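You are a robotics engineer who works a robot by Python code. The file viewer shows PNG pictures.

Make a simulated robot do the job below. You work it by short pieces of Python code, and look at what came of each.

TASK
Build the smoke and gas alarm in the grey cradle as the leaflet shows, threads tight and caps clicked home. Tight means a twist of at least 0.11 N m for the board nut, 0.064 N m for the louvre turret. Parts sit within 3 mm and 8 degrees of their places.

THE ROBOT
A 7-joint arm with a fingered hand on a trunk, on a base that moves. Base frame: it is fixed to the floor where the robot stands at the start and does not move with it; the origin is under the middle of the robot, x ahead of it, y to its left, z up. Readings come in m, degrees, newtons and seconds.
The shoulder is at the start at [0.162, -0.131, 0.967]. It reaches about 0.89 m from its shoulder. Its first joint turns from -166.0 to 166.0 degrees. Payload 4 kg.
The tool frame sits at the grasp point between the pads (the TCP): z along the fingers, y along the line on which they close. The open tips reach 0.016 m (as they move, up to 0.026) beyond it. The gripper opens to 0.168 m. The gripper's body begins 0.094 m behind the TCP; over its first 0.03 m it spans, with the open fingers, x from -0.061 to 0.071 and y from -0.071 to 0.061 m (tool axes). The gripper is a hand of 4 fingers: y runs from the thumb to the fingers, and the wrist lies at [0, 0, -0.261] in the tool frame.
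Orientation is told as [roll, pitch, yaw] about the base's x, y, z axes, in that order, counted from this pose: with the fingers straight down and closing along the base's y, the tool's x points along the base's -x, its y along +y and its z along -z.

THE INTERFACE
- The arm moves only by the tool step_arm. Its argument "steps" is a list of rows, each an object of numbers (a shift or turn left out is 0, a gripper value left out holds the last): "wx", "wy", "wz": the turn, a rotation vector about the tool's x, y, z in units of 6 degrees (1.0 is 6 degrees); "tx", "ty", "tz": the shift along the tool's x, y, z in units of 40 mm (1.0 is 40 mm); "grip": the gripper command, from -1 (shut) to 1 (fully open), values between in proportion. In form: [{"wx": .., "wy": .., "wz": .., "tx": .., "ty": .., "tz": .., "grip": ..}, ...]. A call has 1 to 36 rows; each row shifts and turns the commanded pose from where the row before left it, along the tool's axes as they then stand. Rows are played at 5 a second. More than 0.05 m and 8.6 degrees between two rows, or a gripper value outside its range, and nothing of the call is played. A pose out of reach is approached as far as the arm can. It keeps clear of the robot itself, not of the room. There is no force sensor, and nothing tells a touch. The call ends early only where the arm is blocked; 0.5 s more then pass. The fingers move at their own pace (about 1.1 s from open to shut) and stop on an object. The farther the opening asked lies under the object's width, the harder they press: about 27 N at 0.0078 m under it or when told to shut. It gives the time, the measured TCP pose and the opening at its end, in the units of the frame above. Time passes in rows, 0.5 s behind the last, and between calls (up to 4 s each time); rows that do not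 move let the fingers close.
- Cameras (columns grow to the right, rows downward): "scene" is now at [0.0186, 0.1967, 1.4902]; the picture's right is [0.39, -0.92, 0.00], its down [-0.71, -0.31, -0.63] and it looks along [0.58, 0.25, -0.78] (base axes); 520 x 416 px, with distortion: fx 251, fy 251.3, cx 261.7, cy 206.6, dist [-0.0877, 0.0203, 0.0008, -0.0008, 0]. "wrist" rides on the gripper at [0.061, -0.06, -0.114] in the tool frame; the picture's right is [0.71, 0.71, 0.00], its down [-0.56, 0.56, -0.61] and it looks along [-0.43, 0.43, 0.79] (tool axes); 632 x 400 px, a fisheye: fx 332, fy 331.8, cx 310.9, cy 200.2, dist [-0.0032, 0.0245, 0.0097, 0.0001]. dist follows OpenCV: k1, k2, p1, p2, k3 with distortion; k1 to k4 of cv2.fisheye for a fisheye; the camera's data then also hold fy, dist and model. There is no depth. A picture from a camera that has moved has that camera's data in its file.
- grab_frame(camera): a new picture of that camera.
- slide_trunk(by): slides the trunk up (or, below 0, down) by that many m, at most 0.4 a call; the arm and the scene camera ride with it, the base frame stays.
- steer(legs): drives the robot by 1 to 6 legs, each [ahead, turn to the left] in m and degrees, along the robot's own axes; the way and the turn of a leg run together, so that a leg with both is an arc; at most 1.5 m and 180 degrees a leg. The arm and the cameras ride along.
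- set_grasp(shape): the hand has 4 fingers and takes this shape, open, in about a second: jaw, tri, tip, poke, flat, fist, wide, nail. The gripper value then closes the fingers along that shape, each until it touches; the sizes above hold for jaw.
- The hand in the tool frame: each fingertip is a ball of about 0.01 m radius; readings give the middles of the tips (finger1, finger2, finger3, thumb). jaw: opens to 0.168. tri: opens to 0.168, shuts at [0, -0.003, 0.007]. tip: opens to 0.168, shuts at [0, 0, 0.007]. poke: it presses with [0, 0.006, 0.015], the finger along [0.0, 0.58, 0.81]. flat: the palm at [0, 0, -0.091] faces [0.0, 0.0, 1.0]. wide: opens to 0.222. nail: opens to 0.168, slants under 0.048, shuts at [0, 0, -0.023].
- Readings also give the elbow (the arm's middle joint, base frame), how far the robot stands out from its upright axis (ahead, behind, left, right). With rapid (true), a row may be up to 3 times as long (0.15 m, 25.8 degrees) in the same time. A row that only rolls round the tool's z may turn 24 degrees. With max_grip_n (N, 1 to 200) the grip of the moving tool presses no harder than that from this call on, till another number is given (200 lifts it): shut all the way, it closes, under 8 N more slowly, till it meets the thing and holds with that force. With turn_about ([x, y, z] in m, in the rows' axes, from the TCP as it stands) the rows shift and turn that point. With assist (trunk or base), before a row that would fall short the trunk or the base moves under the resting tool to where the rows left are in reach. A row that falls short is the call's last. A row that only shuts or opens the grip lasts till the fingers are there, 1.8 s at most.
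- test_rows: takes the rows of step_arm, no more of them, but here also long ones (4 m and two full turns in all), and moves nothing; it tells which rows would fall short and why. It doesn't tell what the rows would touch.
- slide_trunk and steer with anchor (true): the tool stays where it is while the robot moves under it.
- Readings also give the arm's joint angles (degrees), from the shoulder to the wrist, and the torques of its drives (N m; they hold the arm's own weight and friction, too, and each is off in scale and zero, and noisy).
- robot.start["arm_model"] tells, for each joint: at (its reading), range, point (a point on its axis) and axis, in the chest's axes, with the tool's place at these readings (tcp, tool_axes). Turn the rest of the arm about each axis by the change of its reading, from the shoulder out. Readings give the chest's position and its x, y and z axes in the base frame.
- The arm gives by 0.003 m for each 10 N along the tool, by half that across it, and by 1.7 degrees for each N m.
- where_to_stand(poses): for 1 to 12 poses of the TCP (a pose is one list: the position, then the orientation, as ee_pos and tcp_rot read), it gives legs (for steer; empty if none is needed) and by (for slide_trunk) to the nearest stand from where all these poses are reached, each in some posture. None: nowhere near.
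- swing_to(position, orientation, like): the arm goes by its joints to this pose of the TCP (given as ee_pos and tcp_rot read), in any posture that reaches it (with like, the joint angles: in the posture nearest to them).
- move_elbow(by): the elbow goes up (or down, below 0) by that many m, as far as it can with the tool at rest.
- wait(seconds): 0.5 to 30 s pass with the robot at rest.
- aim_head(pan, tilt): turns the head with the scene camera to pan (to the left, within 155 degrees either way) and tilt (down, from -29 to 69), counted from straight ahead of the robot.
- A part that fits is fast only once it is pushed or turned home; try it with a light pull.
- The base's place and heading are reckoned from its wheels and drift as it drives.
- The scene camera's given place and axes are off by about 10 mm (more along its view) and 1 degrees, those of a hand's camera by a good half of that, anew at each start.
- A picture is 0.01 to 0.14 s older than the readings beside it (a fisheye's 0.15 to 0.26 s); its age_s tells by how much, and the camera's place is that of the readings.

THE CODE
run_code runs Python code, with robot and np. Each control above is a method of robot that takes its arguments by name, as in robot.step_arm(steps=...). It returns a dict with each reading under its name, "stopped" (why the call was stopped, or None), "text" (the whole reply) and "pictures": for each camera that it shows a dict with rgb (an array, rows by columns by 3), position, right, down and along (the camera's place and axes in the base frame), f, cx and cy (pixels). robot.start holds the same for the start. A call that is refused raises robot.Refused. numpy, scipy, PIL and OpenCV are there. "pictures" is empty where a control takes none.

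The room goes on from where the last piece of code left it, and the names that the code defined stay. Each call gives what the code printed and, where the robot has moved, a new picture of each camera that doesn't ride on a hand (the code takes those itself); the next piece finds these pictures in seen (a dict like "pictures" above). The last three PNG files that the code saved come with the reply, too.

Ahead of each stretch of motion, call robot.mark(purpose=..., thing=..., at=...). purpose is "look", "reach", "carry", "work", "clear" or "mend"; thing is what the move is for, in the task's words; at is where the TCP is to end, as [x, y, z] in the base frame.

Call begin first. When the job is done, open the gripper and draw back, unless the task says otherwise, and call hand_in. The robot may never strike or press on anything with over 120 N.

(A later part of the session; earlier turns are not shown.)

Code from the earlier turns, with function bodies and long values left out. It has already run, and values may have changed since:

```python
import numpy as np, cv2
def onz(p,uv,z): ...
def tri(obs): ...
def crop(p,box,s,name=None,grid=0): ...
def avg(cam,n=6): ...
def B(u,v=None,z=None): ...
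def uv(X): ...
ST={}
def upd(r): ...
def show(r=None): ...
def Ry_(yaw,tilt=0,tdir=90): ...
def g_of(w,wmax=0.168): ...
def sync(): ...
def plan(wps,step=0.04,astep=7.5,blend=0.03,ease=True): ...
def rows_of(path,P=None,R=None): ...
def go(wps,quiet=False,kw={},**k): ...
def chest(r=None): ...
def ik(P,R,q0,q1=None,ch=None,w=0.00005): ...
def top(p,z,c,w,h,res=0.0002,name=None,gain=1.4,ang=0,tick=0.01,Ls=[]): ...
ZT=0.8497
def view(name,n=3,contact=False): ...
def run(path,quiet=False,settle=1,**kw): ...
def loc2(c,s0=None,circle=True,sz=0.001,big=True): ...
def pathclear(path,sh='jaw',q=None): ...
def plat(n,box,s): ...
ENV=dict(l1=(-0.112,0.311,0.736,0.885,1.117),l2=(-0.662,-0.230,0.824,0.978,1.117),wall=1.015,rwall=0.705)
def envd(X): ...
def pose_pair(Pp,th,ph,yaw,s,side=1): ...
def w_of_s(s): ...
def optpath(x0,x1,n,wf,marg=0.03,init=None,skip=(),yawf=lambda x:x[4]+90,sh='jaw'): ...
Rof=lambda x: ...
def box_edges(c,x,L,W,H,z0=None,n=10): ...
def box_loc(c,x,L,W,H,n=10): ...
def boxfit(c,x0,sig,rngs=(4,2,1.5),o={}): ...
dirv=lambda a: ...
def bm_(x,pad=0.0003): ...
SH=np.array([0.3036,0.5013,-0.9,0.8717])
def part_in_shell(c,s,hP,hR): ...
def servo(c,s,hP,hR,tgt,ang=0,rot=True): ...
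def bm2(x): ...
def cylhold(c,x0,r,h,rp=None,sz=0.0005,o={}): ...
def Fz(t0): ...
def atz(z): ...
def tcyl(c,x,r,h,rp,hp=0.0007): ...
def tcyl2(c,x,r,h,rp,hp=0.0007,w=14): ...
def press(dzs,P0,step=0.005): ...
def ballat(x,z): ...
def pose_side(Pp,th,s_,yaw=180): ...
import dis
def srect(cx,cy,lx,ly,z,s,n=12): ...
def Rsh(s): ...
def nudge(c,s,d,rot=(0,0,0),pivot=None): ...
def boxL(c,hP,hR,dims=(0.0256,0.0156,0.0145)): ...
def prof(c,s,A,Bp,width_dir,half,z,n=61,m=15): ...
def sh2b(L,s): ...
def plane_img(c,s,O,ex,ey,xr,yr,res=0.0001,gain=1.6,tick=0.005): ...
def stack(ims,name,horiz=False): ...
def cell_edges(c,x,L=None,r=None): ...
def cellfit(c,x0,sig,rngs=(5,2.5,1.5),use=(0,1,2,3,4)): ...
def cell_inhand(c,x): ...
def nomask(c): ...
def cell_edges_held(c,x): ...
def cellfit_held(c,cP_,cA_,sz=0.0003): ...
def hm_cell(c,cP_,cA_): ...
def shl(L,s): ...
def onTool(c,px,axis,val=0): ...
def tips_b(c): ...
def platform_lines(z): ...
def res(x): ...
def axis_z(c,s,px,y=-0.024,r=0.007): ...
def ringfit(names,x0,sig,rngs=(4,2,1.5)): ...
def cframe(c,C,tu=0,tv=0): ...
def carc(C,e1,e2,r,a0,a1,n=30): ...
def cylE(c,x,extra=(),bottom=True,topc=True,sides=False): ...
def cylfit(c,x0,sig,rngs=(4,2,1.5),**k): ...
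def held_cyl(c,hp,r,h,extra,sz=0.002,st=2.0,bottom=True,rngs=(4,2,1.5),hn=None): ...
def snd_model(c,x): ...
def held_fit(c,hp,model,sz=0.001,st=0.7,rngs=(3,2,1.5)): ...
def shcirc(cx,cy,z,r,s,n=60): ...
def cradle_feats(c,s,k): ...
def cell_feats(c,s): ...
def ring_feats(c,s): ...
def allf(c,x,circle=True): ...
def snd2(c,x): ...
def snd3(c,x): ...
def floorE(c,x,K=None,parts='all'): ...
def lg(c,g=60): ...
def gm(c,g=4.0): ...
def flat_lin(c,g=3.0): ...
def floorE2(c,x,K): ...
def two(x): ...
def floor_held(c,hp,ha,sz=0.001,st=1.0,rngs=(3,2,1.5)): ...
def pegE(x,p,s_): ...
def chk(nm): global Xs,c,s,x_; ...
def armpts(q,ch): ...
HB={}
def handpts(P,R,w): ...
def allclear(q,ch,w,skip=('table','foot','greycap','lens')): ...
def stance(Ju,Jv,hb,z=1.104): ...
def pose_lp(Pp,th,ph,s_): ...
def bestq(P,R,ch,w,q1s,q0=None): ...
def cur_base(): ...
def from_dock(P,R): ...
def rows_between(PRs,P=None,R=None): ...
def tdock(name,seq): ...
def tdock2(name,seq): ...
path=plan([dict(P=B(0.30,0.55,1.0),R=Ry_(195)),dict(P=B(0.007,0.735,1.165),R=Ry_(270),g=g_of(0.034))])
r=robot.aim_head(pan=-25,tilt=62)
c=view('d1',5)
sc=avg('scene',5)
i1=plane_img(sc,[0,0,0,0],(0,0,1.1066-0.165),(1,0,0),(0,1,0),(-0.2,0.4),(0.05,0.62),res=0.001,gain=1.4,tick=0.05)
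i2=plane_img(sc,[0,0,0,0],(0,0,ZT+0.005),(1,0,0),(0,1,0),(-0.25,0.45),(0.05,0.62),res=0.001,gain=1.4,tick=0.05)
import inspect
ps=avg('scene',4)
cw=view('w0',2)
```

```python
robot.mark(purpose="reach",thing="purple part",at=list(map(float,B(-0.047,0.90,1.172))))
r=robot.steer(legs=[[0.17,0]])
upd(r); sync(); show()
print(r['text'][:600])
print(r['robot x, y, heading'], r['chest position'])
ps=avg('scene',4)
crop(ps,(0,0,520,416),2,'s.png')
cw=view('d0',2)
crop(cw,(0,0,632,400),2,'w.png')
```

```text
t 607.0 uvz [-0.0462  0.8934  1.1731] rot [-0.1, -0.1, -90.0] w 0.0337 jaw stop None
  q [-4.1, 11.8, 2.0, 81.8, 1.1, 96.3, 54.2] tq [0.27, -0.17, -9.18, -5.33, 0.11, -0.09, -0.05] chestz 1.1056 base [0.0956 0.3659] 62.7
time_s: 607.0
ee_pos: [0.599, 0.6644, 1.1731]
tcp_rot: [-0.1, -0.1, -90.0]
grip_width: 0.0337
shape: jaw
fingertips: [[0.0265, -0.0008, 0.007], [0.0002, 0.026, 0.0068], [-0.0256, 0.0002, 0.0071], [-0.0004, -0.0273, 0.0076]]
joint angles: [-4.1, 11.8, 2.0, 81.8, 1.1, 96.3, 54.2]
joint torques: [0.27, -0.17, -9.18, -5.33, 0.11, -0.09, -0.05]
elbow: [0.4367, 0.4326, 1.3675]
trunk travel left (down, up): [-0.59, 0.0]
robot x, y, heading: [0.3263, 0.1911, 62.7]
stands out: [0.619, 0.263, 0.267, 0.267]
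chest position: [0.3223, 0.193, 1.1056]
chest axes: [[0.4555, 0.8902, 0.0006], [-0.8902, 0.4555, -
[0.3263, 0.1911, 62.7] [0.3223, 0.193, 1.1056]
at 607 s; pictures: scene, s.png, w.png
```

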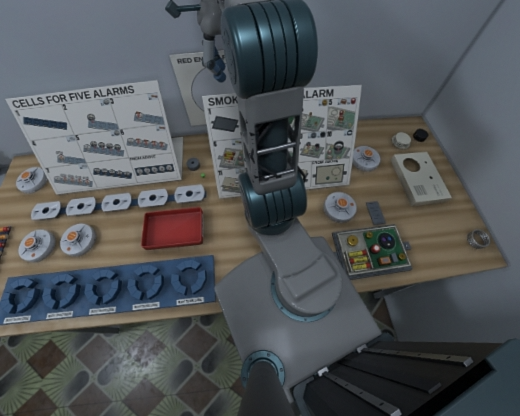

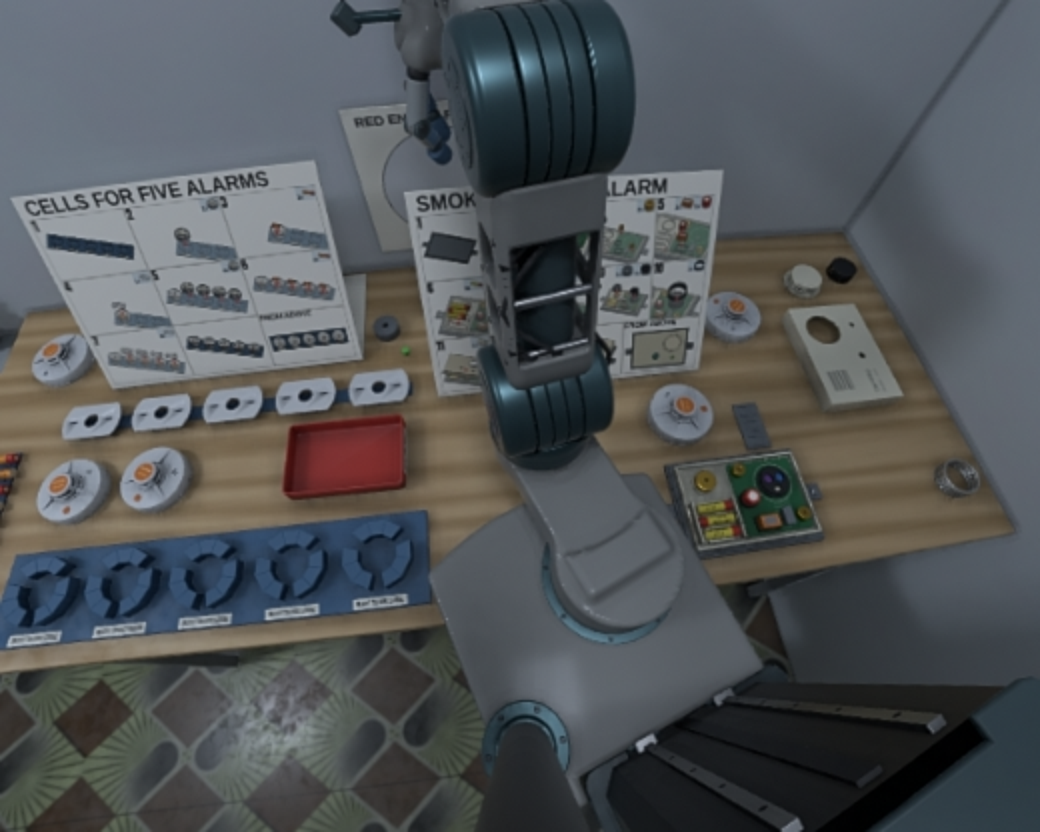

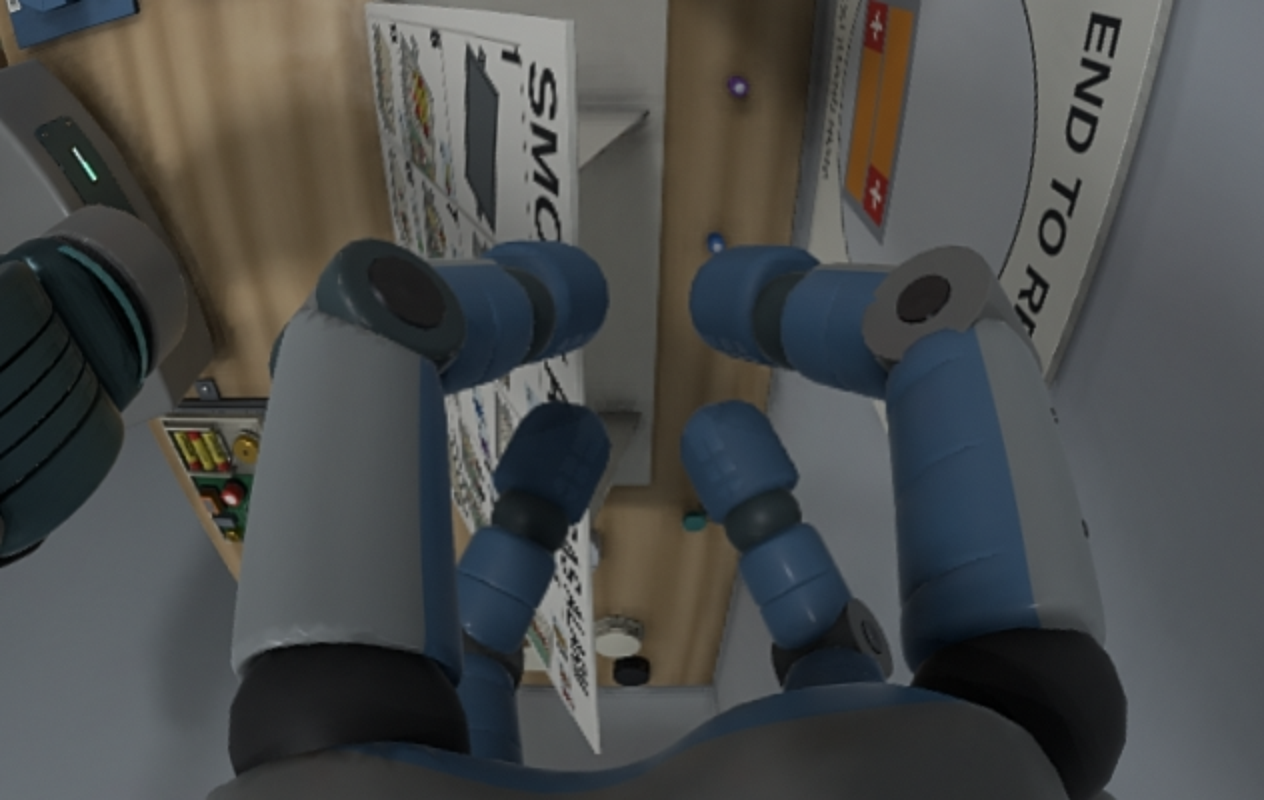

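```python
cw=view('d0',5)
print(uv(cw['position']), uv(cw['tP']))
crop(cw,(260,0,440,140),6,'w.png',grid=10)
crop(cw,(260,140,440,400),4,'w2.png',grid=10)
im=top(cw,ZT,(0.0,0.95),0.30,0.16,res=0.0003,name='t.png')
```

```text
[-0.1362  0.8875  1.2905] [-0.0463  0.8938  1.1734]
at 607 s; pictures: w.png, w2.png, t.png
```

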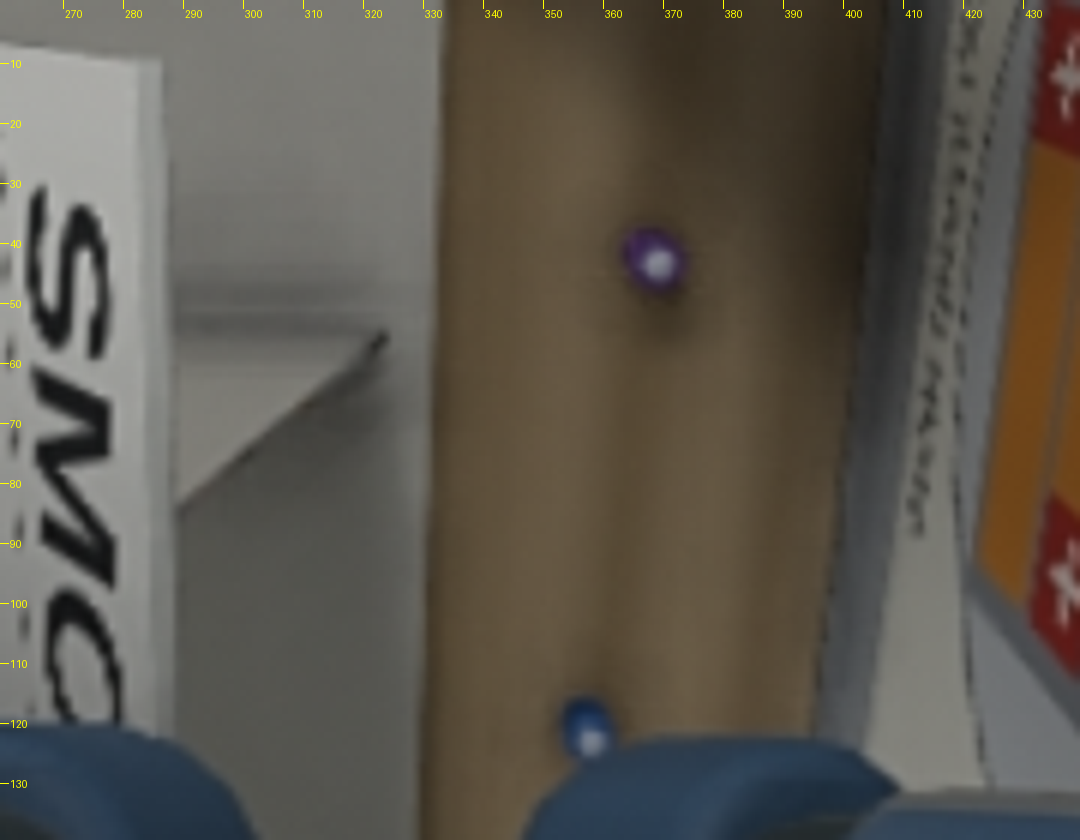

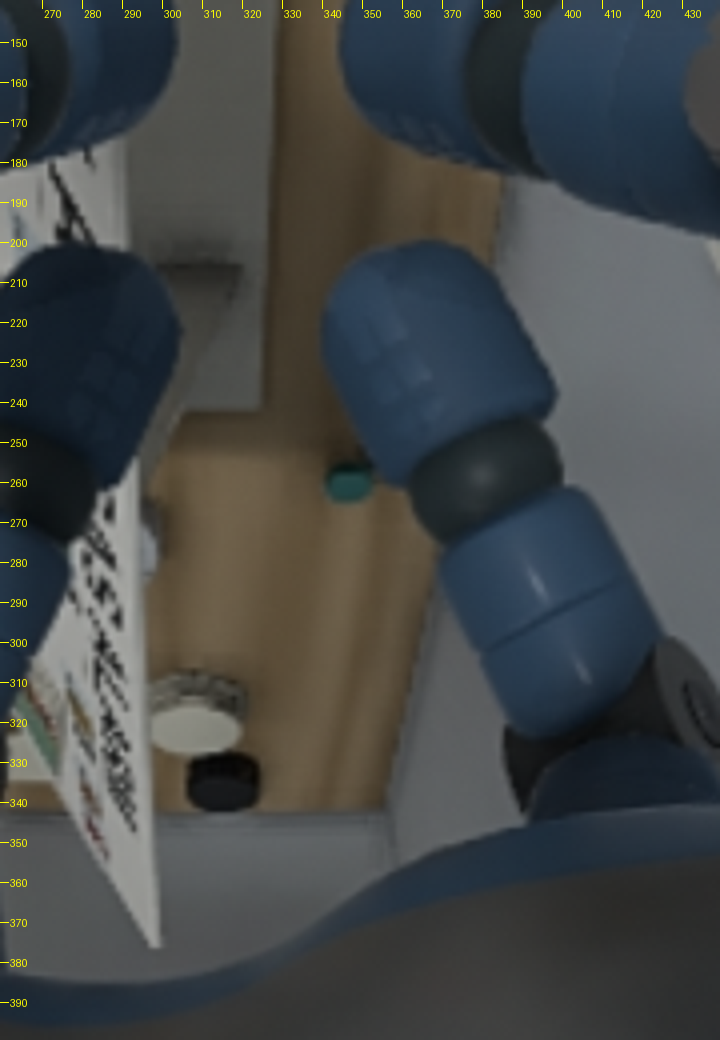

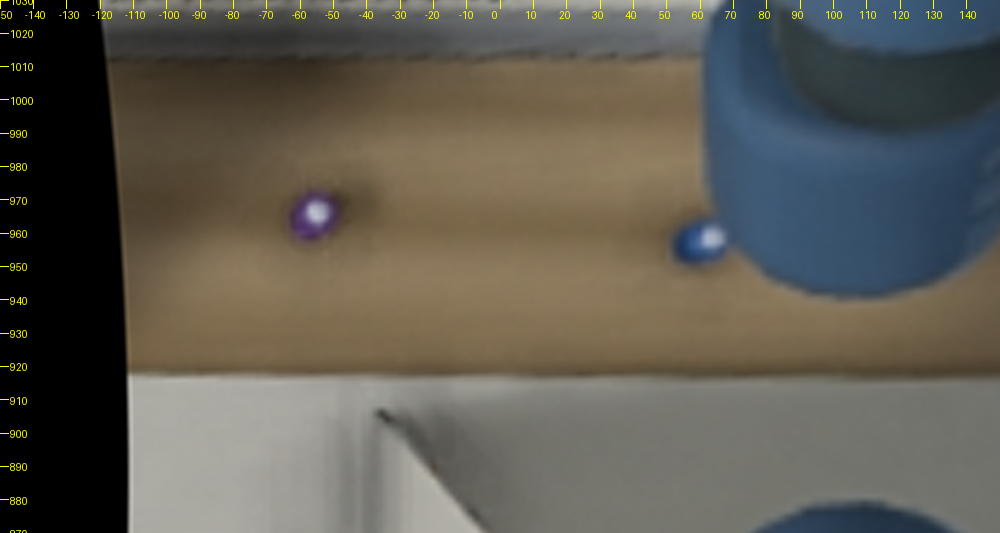

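```python
for nm,px,z in [('L1 top left back',(286.5,9.5),1.117),('L1 top left front',(282.5,9.5),1.117),('L1 top mid back',(289,110),1.117),('L1 top right',(299.5,376),1.117),('purple nub',(369.2,43.2),ZT+0.015),('blue nub',(358,123),ZT+0.015),('teal',(346.3,260.3),ZT+0.012),('foot back',(333,10),ZT+0.003),('foot back r',(325.5,242),ZT+0.003),('rib',(323.5,55),ZT+0.003),('wall',(406,10),ZT),('wall',(395,120),ZT),('wall',(357,340),ZT),('turret',(308.5,321),ZT+0.025),('black',(315,336),ZT+0.02)]:
    X=onz(cw,px,z); print(nm, np.round(X,4), np.round(uv(X),4))
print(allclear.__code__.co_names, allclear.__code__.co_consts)
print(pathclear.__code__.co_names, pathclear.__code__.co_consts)
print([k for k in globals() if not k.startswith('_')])
```

```text
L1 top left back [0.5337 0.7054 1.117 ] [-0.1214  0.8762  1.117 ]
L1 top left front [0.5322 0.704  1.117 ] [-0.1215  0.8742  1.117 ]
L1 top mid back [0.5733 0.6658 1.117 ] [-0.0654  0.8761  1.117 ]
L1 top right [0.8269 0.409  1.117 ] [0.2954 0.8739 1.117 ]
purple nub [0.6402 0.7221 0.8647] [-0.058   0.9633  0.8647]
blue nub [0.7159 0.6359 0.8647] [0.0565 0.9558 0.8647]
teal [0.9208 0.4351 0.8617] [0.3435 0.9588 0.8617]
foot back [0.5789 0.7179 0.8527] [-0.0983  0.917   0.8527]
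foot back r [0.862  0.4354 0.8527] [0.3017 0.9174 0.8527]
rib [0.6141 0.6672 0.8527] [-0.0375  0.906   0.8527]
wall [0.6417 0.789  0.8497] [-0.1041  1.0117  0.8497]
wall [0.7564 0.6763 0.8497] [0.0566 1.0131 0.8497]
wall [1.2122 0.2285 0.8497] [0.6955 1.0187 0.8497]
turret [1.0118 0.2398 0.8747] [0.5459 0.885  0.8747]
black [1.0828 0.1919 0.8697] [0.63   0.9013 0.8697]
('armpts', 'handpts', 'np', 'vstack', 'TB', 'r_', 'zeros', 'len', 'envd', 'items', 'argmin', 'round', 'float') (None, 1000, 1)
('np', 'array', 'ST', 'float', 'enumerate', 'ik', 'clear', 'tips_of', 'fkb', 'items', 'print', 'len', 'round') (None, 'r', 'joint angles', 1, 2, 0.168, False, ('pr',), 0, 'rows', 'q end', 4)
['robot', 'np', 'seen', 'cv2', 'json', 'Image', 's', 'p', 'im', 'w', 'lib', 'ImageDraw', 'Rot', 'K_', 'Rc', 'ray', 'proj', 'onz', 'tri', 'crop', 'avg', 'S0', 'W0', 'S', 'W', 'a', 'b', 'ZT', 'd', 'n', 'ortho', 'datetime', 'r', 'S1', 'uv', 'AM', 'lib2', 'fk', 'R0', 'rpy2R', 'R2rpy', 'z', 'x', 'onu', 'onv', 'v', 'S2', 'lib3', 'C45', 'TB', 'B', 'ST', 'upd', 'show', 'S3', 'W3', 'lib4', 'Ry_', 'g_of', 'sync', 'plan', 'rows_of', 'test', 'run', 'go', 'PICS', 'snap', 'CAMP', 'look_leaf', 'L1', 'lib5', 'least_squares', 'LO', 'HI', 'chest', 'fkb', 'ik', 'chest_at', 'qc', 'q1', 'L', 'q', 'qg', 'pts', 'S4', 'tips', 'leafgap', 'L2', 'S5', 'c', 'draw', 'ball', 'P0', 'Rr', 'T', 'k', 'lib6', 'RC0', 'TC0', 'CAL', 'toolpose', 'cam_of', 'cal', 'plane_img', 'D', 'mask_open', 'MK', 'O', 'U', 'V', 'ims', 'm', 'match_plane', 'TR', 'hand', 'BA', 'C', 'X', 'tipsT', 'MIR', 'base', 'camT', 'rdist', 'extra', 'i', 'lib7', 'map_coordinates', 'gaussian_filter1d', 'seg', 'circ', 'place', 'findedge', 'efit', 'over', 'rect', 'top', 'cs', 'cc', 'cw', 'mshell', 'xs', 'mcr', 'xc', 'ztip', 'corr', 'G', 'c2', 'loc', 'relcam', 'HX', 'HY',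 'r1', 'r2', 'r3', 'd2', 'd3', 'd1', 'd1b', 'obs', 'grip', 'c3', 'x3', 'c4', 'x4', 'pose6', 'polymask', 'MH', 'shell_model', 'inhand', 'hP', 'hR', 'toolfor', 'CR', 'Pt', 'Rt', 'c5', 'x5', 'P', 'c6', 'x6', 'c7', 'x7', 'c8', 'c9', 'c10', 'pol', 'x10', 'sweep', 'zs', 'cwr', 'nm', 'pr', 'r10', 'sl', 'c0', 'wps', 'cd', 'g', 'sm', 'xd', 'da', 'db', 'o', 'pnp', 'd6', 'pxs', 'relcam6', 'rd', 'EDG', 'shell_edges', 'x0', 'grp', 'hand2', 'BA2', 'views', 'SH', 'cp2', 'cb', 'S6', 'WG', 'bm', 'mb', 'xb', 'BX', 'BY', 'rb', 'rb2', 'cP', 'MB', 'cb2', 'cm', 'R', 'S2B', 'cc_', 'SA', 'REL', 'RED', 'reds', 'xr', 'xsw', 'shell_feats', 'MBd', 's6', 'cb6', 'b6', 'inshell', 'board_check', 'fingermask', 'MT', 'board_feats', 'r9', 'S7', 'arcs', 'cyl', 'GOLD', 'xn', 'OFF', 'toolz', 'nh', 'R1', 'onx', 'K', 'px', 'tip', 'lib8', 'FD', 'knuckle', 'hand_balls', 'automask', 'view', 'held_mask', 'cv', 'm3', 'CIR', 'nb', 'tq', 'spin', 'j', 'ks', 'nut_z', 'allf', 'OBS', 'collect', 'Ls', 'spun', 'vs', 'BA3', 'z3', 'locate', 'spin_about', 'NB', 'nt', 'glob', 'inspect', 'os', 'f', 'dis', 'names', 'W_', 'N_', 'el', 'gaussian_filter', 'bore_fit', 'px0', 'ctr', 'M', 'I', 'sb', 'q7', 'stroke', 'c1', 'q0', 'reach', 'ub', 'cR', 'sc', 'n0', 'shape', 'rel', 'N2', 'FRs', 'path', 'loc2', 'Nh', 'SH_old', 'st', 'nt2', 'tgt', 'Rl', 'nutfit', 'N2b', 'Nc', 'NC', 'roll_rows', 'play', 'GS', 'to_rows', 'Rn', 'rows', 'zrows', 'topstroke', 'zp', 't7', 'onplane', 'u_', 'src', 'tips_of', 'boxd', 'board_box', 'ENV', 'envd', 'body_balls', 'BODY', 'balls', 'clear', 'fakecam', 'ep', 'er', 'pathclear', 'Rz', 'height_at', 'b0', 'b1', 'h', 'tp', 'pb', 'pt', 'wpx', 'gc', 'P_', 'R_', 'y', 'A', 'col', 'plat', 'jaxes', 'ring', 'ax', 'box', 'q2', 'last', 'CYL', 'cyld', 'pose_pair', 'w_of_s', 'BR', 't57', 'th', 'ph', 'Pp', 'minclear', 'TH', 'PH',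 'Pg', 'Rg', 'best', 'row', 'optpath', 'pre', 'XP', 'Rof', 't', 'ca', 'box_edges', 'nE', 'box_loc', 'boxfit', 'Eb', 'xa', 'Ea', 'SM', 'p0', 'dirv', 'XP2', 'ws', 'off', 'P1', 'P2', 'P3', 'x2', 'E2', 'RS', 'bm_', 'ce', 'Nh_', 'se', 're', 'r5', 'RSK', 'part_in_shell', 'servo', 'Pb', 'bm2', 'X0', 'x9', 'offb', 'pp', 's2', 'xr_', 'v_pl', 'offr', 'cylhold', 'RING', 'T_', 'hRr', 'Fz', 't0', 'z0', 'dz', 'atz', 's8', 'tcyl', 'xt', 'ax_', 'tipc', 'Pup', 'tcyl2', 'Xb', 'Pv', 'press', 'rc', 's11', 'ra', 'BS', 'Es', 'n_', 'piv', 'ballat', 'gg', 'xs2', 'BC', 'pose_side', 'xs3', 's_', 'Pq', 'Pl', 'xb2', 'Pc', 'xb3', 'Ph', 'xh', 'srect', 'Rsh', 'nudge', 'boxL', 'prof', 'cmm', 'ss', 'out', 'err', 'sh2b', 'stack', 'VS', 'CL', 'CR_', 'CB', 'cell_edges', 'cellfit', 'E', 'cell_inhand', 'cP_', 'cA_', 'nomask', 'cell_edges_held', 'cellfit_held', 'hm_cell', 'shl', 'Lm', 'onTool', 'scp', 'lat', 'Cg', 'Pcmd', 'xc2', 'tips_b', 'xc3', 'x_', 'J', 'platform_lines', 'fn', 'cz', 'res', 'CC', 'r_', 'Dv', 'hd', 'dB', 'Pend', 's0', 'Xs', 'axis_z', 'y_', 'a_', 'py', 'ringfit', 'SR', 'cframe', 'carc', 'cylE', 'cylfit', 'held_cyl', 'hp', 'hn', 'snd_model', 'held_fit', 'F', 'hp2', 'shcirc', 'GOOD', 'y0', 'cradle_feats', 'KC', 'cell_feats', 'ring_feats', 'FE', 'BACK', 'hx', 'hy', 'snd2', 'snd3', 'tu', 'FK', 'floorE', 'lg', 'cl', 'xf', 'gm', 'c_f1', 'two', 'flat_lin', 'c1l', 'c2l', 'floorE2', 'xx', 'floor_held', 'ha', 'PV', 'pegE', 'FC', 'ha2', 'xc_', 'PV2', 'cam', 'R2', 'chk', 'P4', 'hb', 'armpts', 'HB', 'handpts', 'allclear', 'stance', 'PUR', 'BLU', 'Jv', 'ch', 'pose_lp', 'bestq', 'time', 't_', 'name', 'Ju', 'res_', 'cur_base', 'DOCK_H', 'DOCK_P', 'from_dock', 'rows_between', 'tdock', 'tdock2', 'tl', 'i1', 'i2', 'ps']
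at 607 s; pictures: none, as the robot has not moved
```

```python
print(ENV)
dis.dis(envd)
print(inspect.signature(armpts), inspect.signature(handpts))
print(HB)
```

```text
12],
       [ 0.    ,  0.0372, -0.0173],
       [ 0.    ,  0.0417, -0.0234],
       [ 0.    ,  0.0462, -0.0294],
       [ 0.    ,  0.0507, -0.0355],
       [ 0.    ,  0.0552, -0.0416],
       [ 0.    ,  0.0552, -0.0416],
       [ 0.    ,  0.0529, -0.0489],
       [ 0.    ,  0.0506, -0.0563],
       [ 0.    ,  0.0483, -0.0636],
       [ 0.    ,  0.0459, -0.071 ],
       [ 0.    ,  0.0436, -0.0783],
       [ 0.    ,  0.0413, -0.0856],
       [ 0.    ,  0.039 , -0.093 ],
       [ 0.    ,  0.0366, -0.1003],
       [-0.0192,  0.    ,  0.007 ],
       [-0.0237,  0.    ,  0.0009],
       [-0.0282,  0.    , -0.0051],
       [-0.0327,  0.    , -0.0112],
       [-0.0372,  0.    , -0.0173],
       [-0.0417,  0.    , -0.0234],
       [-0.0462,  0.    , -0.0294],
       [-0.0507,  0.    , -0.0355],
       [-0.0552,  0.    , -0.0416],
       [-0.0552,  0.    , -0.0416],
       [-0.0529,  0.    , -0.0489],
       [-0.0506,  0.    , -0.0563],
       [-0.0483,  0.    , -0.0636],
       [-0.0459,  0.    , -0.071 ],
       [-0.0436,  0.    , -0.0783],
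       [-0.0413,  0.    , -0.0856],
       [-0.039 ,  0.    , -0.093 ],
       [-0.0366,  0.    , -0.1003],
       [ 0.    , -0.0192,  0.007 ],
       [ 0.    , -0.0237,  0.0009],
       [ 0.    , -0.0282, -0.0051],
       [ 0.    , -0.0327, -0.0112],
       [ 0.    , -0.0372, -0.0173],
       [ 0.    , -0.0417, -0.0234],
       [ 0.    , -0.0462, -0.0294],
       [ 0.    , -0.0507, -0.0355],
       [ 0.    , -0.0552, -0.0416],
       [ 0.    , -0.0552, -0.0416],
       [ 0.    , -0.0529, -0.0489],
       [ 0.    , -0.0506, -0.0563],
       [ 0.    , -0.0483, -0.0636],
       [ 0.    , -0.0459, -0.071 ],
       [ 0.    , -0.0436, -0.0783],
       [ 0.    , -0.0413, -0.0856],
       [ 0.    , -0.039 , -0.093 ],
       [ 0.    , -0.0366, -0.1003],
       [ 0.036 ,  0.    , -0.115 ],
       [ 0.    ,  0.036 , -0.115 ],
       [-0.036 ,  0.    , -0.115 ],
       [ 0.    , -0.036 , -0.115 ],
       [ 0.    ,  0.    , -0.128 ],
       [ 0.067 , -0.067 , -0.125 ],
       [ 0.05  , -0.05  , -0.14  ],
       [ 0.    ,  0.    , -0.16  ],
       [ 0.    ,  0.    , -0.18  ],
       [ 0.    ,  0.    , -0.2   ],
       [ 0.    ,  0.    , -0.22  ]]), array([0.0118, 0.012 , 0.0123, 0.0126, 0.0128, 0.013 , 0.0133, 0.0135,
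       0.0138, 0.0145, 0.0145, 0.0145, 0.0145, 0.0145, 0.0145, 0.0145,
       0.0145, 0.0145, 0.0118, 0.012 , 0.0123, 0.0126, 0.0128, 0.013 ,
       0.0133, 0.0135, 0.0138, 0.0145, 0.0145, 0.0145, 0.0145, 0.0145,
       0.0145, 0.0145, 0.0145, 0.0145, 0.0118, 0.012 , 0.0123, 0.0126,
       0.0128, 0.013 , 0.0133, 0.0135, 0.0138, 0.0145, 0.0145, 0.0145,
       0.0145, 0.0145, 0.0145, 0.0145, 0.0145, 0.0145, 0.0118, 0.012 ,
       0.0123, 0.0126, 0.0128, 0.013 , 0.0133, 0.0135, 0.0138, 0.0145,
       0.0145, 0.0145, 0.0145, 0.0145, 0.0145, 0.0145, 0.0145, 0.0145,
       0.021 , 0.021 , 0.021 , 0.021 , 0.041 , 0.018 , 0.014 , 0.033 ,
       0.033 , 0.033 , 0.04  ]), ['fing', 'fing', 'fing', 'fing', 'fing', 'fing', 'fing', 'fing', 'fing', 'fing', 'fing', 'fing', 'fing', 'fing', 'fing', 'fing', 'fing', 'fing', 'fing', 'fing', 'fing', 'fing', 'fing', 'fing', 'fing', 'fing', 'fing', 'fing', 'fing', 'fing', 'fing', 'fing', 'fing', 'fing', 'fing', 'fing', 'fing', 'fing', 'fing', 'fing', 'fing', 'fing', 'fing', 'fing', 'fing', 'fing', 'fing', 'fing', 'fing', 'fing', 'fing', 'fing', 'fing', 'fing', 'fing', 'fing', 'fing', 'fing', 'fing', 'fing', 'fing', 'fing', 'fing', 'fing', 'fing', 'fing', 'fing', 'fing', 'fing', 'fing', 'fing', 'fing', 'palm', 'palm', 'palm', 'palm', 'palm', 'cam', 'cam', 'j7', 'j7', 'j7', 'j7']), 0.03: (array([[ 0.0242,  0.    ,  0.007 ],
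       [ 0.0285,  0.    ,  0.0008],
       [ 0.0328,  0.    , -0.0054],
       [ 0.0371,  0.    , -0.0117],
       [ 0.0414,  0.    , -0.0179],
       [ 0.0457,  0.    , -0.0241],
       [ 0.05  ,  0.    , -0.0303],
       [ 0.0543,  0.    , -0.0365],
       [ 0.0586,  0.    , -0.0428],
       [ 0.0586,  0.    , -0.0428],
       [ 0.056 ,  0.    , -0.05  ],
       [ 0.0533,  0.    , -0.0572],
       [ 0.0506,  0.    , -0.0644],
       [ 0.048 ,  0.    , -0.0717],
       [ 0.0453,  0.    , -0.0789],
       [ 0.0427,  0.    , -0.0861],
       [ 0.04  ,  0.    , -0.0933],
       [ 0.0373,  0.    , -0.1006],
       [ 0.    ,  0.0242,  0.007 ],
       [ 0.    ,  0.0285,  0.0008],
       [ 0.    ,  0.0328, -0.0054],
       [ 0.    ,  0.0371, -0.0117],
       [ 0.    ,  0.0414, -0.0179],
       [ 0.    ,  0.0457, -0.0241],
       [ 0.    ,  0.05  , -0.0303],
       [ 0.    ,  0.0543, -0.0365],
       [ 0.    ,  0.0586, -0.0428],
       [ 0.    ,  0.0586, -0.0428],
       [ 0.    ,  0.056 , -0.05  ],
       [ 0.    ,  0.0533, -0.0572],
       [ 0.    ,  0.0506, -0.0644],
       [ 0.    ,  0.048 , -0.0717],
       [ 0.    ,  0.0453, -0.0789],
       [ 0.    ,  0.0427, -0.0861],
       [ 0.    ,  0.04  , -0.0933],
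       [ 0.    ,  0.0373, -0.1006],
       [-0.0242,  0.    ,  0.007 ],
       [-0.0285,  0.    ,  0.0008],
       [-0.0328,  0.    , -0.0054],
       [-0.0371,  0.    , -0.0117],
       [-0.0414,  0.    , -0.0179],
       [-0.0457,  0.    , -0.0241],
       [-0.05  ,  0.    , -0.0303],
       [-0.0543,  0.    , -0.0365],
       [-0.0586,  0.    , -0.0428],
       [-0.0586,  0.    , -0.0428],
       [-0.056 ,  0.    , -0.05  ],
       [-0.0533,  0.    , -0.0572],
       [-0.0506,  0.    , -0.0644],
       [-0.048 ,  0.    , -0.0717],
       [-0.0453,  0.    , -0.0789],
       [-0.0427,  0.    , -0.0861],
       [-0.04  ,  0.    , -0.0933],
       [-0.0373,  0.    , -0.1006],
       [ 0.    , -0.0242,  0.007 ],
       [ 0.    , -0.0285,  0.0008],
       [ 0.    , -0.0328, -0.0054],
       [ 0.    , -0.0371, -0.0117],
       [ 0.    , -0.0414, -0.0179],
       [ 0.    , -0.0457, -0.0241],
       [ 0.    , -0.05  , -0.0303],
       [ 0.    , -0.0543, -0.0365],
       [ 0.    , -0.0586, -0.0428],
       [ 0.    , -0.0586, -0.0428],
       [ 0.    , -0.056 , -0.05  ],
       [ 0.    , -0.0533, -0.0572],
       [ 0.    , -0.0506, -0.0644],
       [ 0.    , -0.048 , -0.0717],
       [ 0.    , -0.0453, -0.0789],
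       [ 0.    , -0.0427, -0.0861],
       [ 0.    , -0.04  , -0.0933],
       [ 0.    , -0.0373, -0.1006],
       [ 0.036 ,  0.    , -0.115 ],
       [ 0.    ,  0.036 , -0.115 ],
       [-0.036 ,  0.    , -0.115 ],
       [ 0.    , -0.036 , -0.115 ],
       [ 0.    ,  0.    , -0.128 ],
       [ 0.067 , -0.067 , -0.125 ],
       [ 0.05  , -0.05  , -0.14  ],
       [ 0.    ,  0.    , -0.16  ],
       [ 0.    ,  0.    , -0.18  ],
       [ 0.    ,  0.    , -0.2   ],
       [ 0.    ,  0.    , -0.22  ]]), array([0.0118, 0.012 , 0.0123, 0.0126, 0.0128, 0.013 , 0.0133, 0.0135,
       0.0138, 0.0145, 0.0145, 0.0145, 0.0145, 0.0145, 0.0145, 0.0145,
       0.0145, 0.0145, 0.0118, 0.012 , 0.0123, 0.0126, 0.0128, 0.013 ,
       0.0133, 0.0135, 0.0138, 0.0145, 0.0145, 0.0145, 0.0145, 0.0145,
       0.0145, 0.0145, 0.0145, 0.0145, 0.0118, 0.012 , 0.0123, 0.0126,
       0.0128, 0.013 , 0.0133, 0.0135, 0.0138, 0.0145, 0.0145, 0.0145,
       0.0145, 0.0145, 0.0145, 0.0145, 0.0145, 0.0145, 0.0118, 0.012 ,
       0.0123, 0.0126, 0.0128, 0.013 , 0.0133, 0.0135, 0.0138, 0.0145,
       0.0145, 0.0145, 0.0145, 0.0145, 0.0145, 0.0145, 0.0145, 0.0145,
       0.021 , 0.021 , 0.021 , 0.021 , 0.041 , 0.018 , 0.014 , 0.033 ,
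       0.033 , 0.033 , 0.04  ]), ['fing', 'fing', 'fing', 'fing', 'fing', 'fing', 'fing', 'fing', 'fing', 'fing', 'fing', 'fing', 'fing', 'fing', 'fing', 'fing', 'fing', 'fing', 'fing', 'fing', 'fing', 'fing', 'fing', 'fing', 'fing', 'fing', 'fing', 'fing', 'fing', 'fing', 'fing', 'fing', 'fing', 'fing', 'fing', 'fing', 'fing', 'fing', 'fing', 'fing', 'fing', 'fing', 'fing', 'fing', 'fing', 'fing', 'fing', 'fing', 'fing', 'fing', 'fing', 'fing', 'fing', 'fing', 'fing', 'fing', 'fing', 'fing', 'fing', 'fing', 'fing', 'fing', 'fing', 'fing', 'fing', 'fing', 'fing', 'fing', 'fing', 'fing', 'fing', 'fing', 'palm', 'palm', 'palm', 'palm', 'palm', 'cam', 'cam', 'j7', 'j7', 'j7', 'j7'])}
at 607 s; pictures: none, as the robot has not moved
```

```python
print(type(ENV)); print(ENV)
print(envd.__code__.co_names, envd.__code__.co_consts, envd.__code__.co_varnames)
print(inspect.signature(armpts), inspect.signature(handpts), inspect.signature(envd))
q=np.array(ST['r']['joint angles'])
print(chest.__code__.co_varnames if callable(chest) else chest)
print(allclear(q,None,0.034))
```

```text
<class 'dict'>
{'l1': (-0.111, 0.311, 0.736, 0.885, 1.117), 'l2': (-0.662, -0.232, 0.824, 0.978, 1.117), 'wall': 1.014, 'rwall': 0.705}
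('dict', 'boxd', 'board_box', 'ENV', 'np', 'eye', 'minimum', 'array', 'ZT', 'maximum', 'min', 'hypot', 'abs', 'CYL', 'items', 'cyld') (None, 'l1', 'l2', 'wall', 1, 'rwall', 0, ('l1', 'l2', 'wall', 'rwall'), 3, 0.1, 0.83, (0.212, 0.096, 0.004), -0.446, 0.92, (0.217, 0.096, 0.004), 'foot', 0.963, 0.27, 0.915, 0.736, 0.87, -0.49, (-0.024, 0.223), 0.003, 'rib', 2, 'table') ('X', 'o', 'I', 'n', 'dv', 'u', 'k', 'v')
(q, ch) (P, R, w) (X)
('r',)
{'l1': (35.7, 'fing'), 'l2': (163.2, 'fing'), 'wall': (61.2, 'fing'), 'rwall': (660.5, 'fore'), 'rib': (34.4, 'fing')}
at 607 s; pictures: none, as the robot has not moved
```

```python
envd0=envd
DRIFT=np.array([-0.011,-0.009,0])
def envd(X): return envd0(np.asarray(X)-DRIFT)
ENV['wall']=1.0115+0.009
ENV['rwall']=0.695+0.011
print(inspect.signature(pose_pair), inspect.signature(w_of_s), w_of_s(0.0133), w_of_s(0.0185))
q=np.array(ST['r']['joint angles'])
R270=Ry_(270)
for (u_,v_,z_) in [(-0.058,0.944,1.16),(-0.058,0.944,1.1),(-0.058,0.944,1.05),(-0.058,0.944,1.0),(-0.058,0.946,0.95),(-0.058,0.948,0.91),(-0.058,0.950,0.87)]:
    o=ik(B(u_,v_,z_),R270,q)
    q=o[0]
    print((u_,v_,z_),np.round(o[0],1),o[1:],allclear(q,None,0.034))
```

```text
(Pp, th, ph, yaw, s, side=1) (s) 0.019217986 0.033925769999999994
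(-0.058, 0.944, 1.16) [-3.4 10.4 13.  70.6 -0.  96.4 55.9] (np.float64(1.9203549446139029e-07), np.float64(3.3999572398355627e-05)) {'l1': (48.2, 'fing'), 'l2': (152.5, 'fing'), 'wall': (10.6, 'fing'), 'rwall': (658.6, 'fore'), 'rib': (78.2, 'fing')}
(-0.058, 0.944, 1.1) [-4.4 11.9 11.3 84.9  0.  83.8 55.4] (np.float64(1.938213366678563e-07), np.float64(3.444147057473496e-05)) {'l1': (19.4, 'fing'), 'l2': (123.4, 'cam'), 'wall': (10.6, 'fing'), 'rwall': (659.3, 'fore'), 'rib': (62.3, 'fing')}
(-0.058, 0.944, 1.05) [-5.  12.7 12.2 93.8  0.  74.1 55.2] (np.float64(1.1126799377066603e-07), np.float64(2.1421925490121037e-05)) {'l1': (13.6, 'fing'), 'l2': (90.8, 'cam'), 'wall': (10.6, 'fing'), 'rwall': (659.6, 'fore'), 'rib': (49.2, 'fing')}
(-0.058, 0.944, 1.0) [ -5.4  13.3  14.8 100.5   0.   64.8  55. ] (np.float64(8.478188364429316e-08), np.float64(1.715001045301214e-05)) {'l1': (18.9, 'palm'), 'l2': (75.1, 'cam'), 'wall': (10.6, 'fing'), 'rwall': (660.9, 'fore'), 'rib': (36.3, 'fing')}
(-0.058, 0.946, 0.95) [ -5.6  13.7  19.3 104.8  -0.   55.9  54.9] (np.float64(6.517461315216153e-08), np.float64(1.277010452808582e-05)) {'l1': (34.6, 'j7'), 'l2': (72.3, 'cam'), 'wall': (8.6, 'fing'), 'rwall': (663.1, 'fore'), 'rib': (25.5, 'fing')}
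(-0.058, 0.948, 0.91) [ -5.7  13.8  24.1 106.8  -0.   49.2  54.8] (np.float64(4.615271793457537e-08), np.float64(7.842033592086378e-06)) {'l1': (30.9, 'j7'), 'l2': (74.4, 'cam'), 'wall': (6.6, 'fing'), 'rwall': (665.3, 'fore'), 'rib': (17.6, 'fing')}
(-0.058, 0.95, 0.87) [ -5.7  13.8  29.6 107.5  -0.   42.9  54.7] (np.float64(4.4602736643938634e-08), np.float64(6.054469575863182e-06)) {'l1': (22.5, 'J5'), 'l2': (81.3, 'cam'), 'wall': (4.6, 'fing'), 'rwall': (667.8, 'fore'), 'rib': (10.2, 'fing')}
at 607 s; pictures: none, as the robot has not moved
```

```python
robot.mark(purpose="reach",thing="purple part",at=list(map(float,B(-0.058,0.950,0.873))))
go([dict(P=B(-0.058,0.938,1.160),R=R270),dict(P=B(-0.058,0.941,1.125),R=R270)],kw=dict(settle=2))
c1=view('d1',4)
print(uv(c1['position']), uv(c1['tP']))
crop(c1,(0,0,632,400),2,'w.png',grid=20)
crop(cw,(380,0,632,260),4,'w2.png',grid=10)
crop(c1,(340,0,632,300),4,'w3.png',grid=10)
```

```text
t 608.6 uvz [-0.0557  0.9417  1.1263] rot [-0.1, -0.1, -90.0] w 0.0337 jaw stop None
  q [-17.8, 29.2, 15.2, 74.5, 9.3, 90.4, 42.3] tq [-0.09, -0.12, -12.37, -6.13, 0.07, 0.14, -0.01] chestz 1.1056 base [0.0957 0.3656] 62.7
  err uvz mm [2.3 0.7 1.3] deg [-0.14  0.   -0.  ]
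[-0.1473  0.9354  1.2432] [-0.0574  0.9418  1.1261]
at 609 s; pictures: scene, w.png, w2.png, w3.png
```

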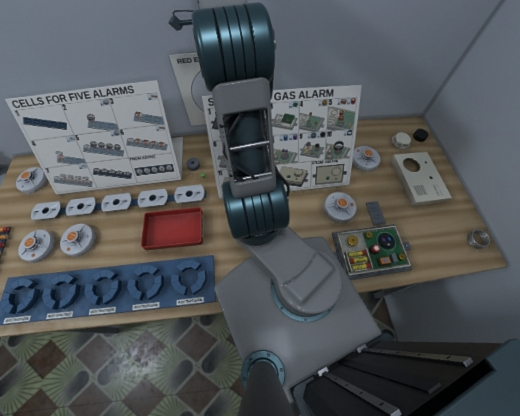

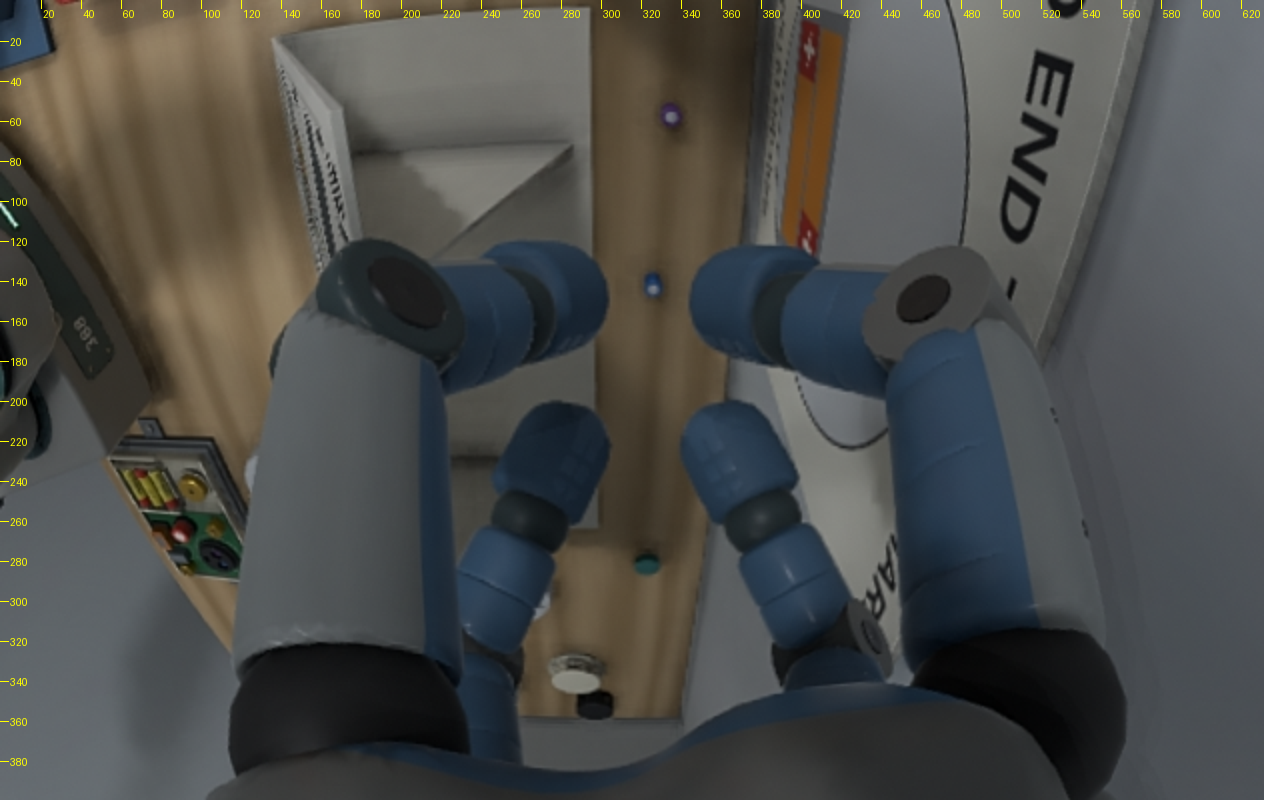

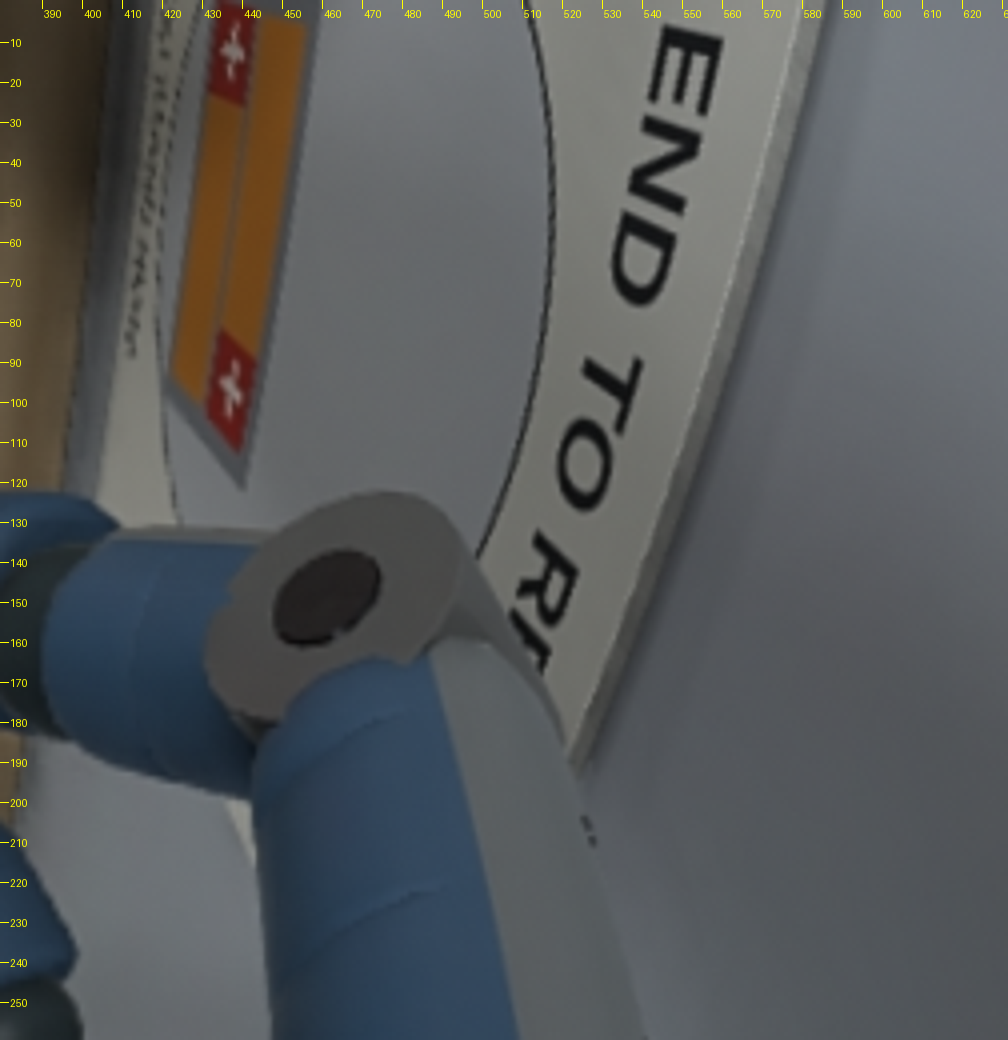

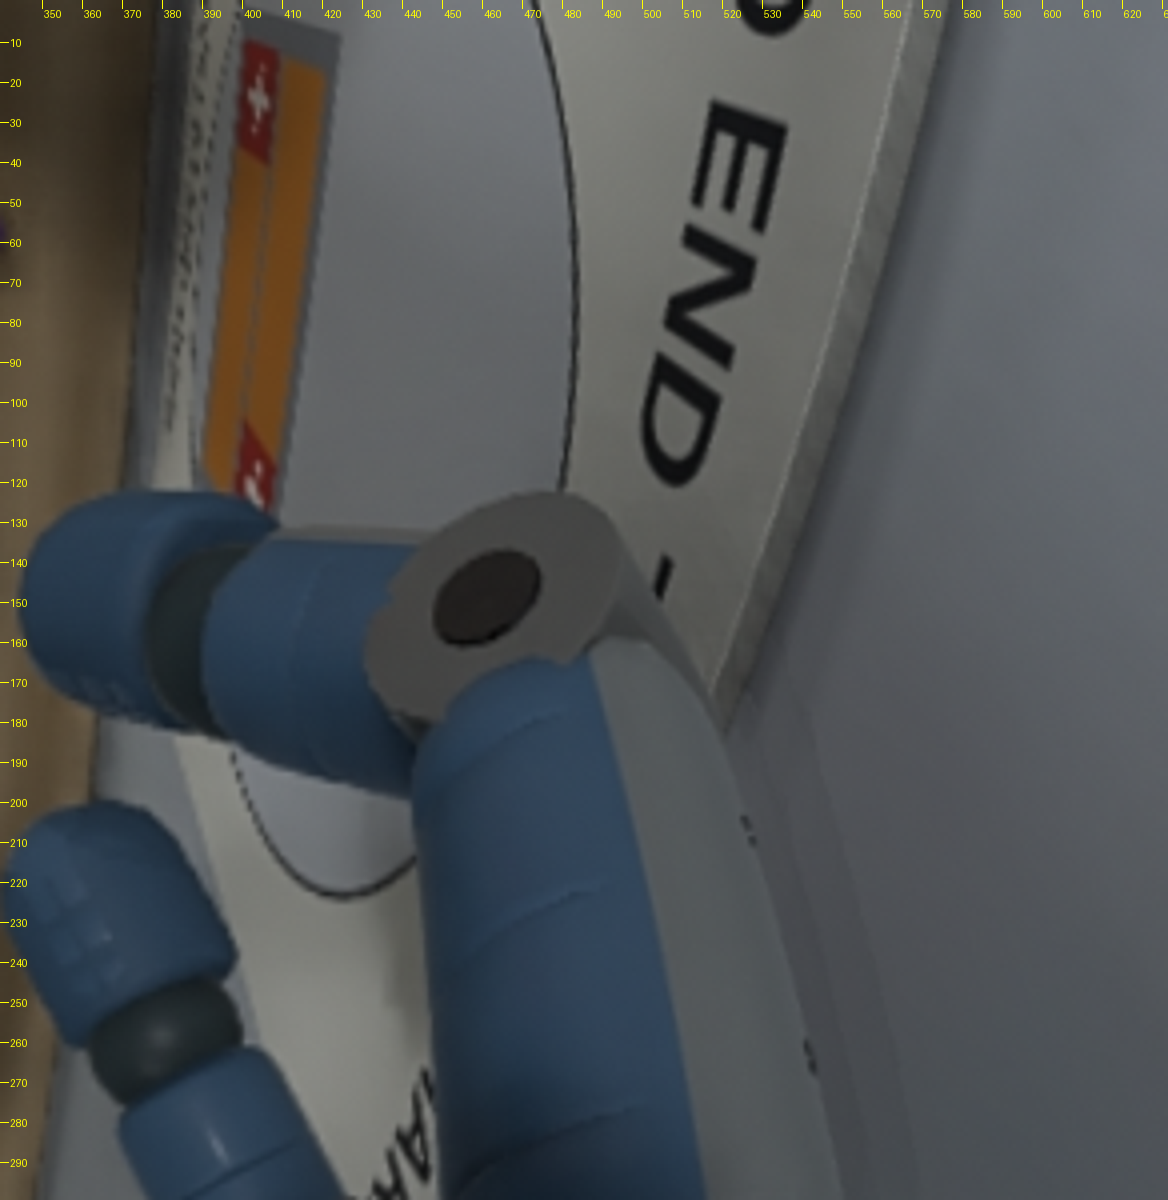

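```python
for nm,a,b in [('E1',(545.8,5.5),(517,24.3)),('E2',(560,8),(536.3,30.5)),('E3',(541.3,25),(512,50)),('E4',(555,29),(531,57.5)),('cross',(437.5,12.5),(403.5,24.5)),('red corner',(431,83),(400,104)),('purple',(369.2,43.2),(335.5,58.3)),('blue',(358,123),(326.7,144)),('L1 top left',(286.5,9.5),(171,52))]:
    o=tri([(cw,a),(c1,b)])
    X=o[0] if isinstance(o,tuple) else o
    print(nm,np.round(uv(X),4),o[1:] if isinstance(o,tuple) else '')
crop(c1,(120,0,360,170),5,'w.png',grid=10)
```

```text
E1 [-0.1399  1.0154  1.1231] ([0.0, 0.0],)
E2 [-0.1402  1.0154  1.136 ] ([0.0003, 0.0003],)
E3 [-0.1283  1.0194  1.1174] ([0.0001, 0.0001],)
E4 [-0.1283  1.023   1.1264] ([0.0002, 0.0002],)
cross [-0.1126  1.0175  0.9489] ([0.0, 0.0],)
red corner [-0.0288  1.0279  0.9308] ([0.0001, 0.0001],)
purple [-0.0542  0.9668  0.8458] ([0.0004, 0.0004],)
blue [0.0669 0.9595 0.8416] ([0.0001, 0.0001],)
L1 top left [-0.1205  0.8752  1.103 ] ([0.0003, 0.0003],)
at 609 s; pictures: w.png
```

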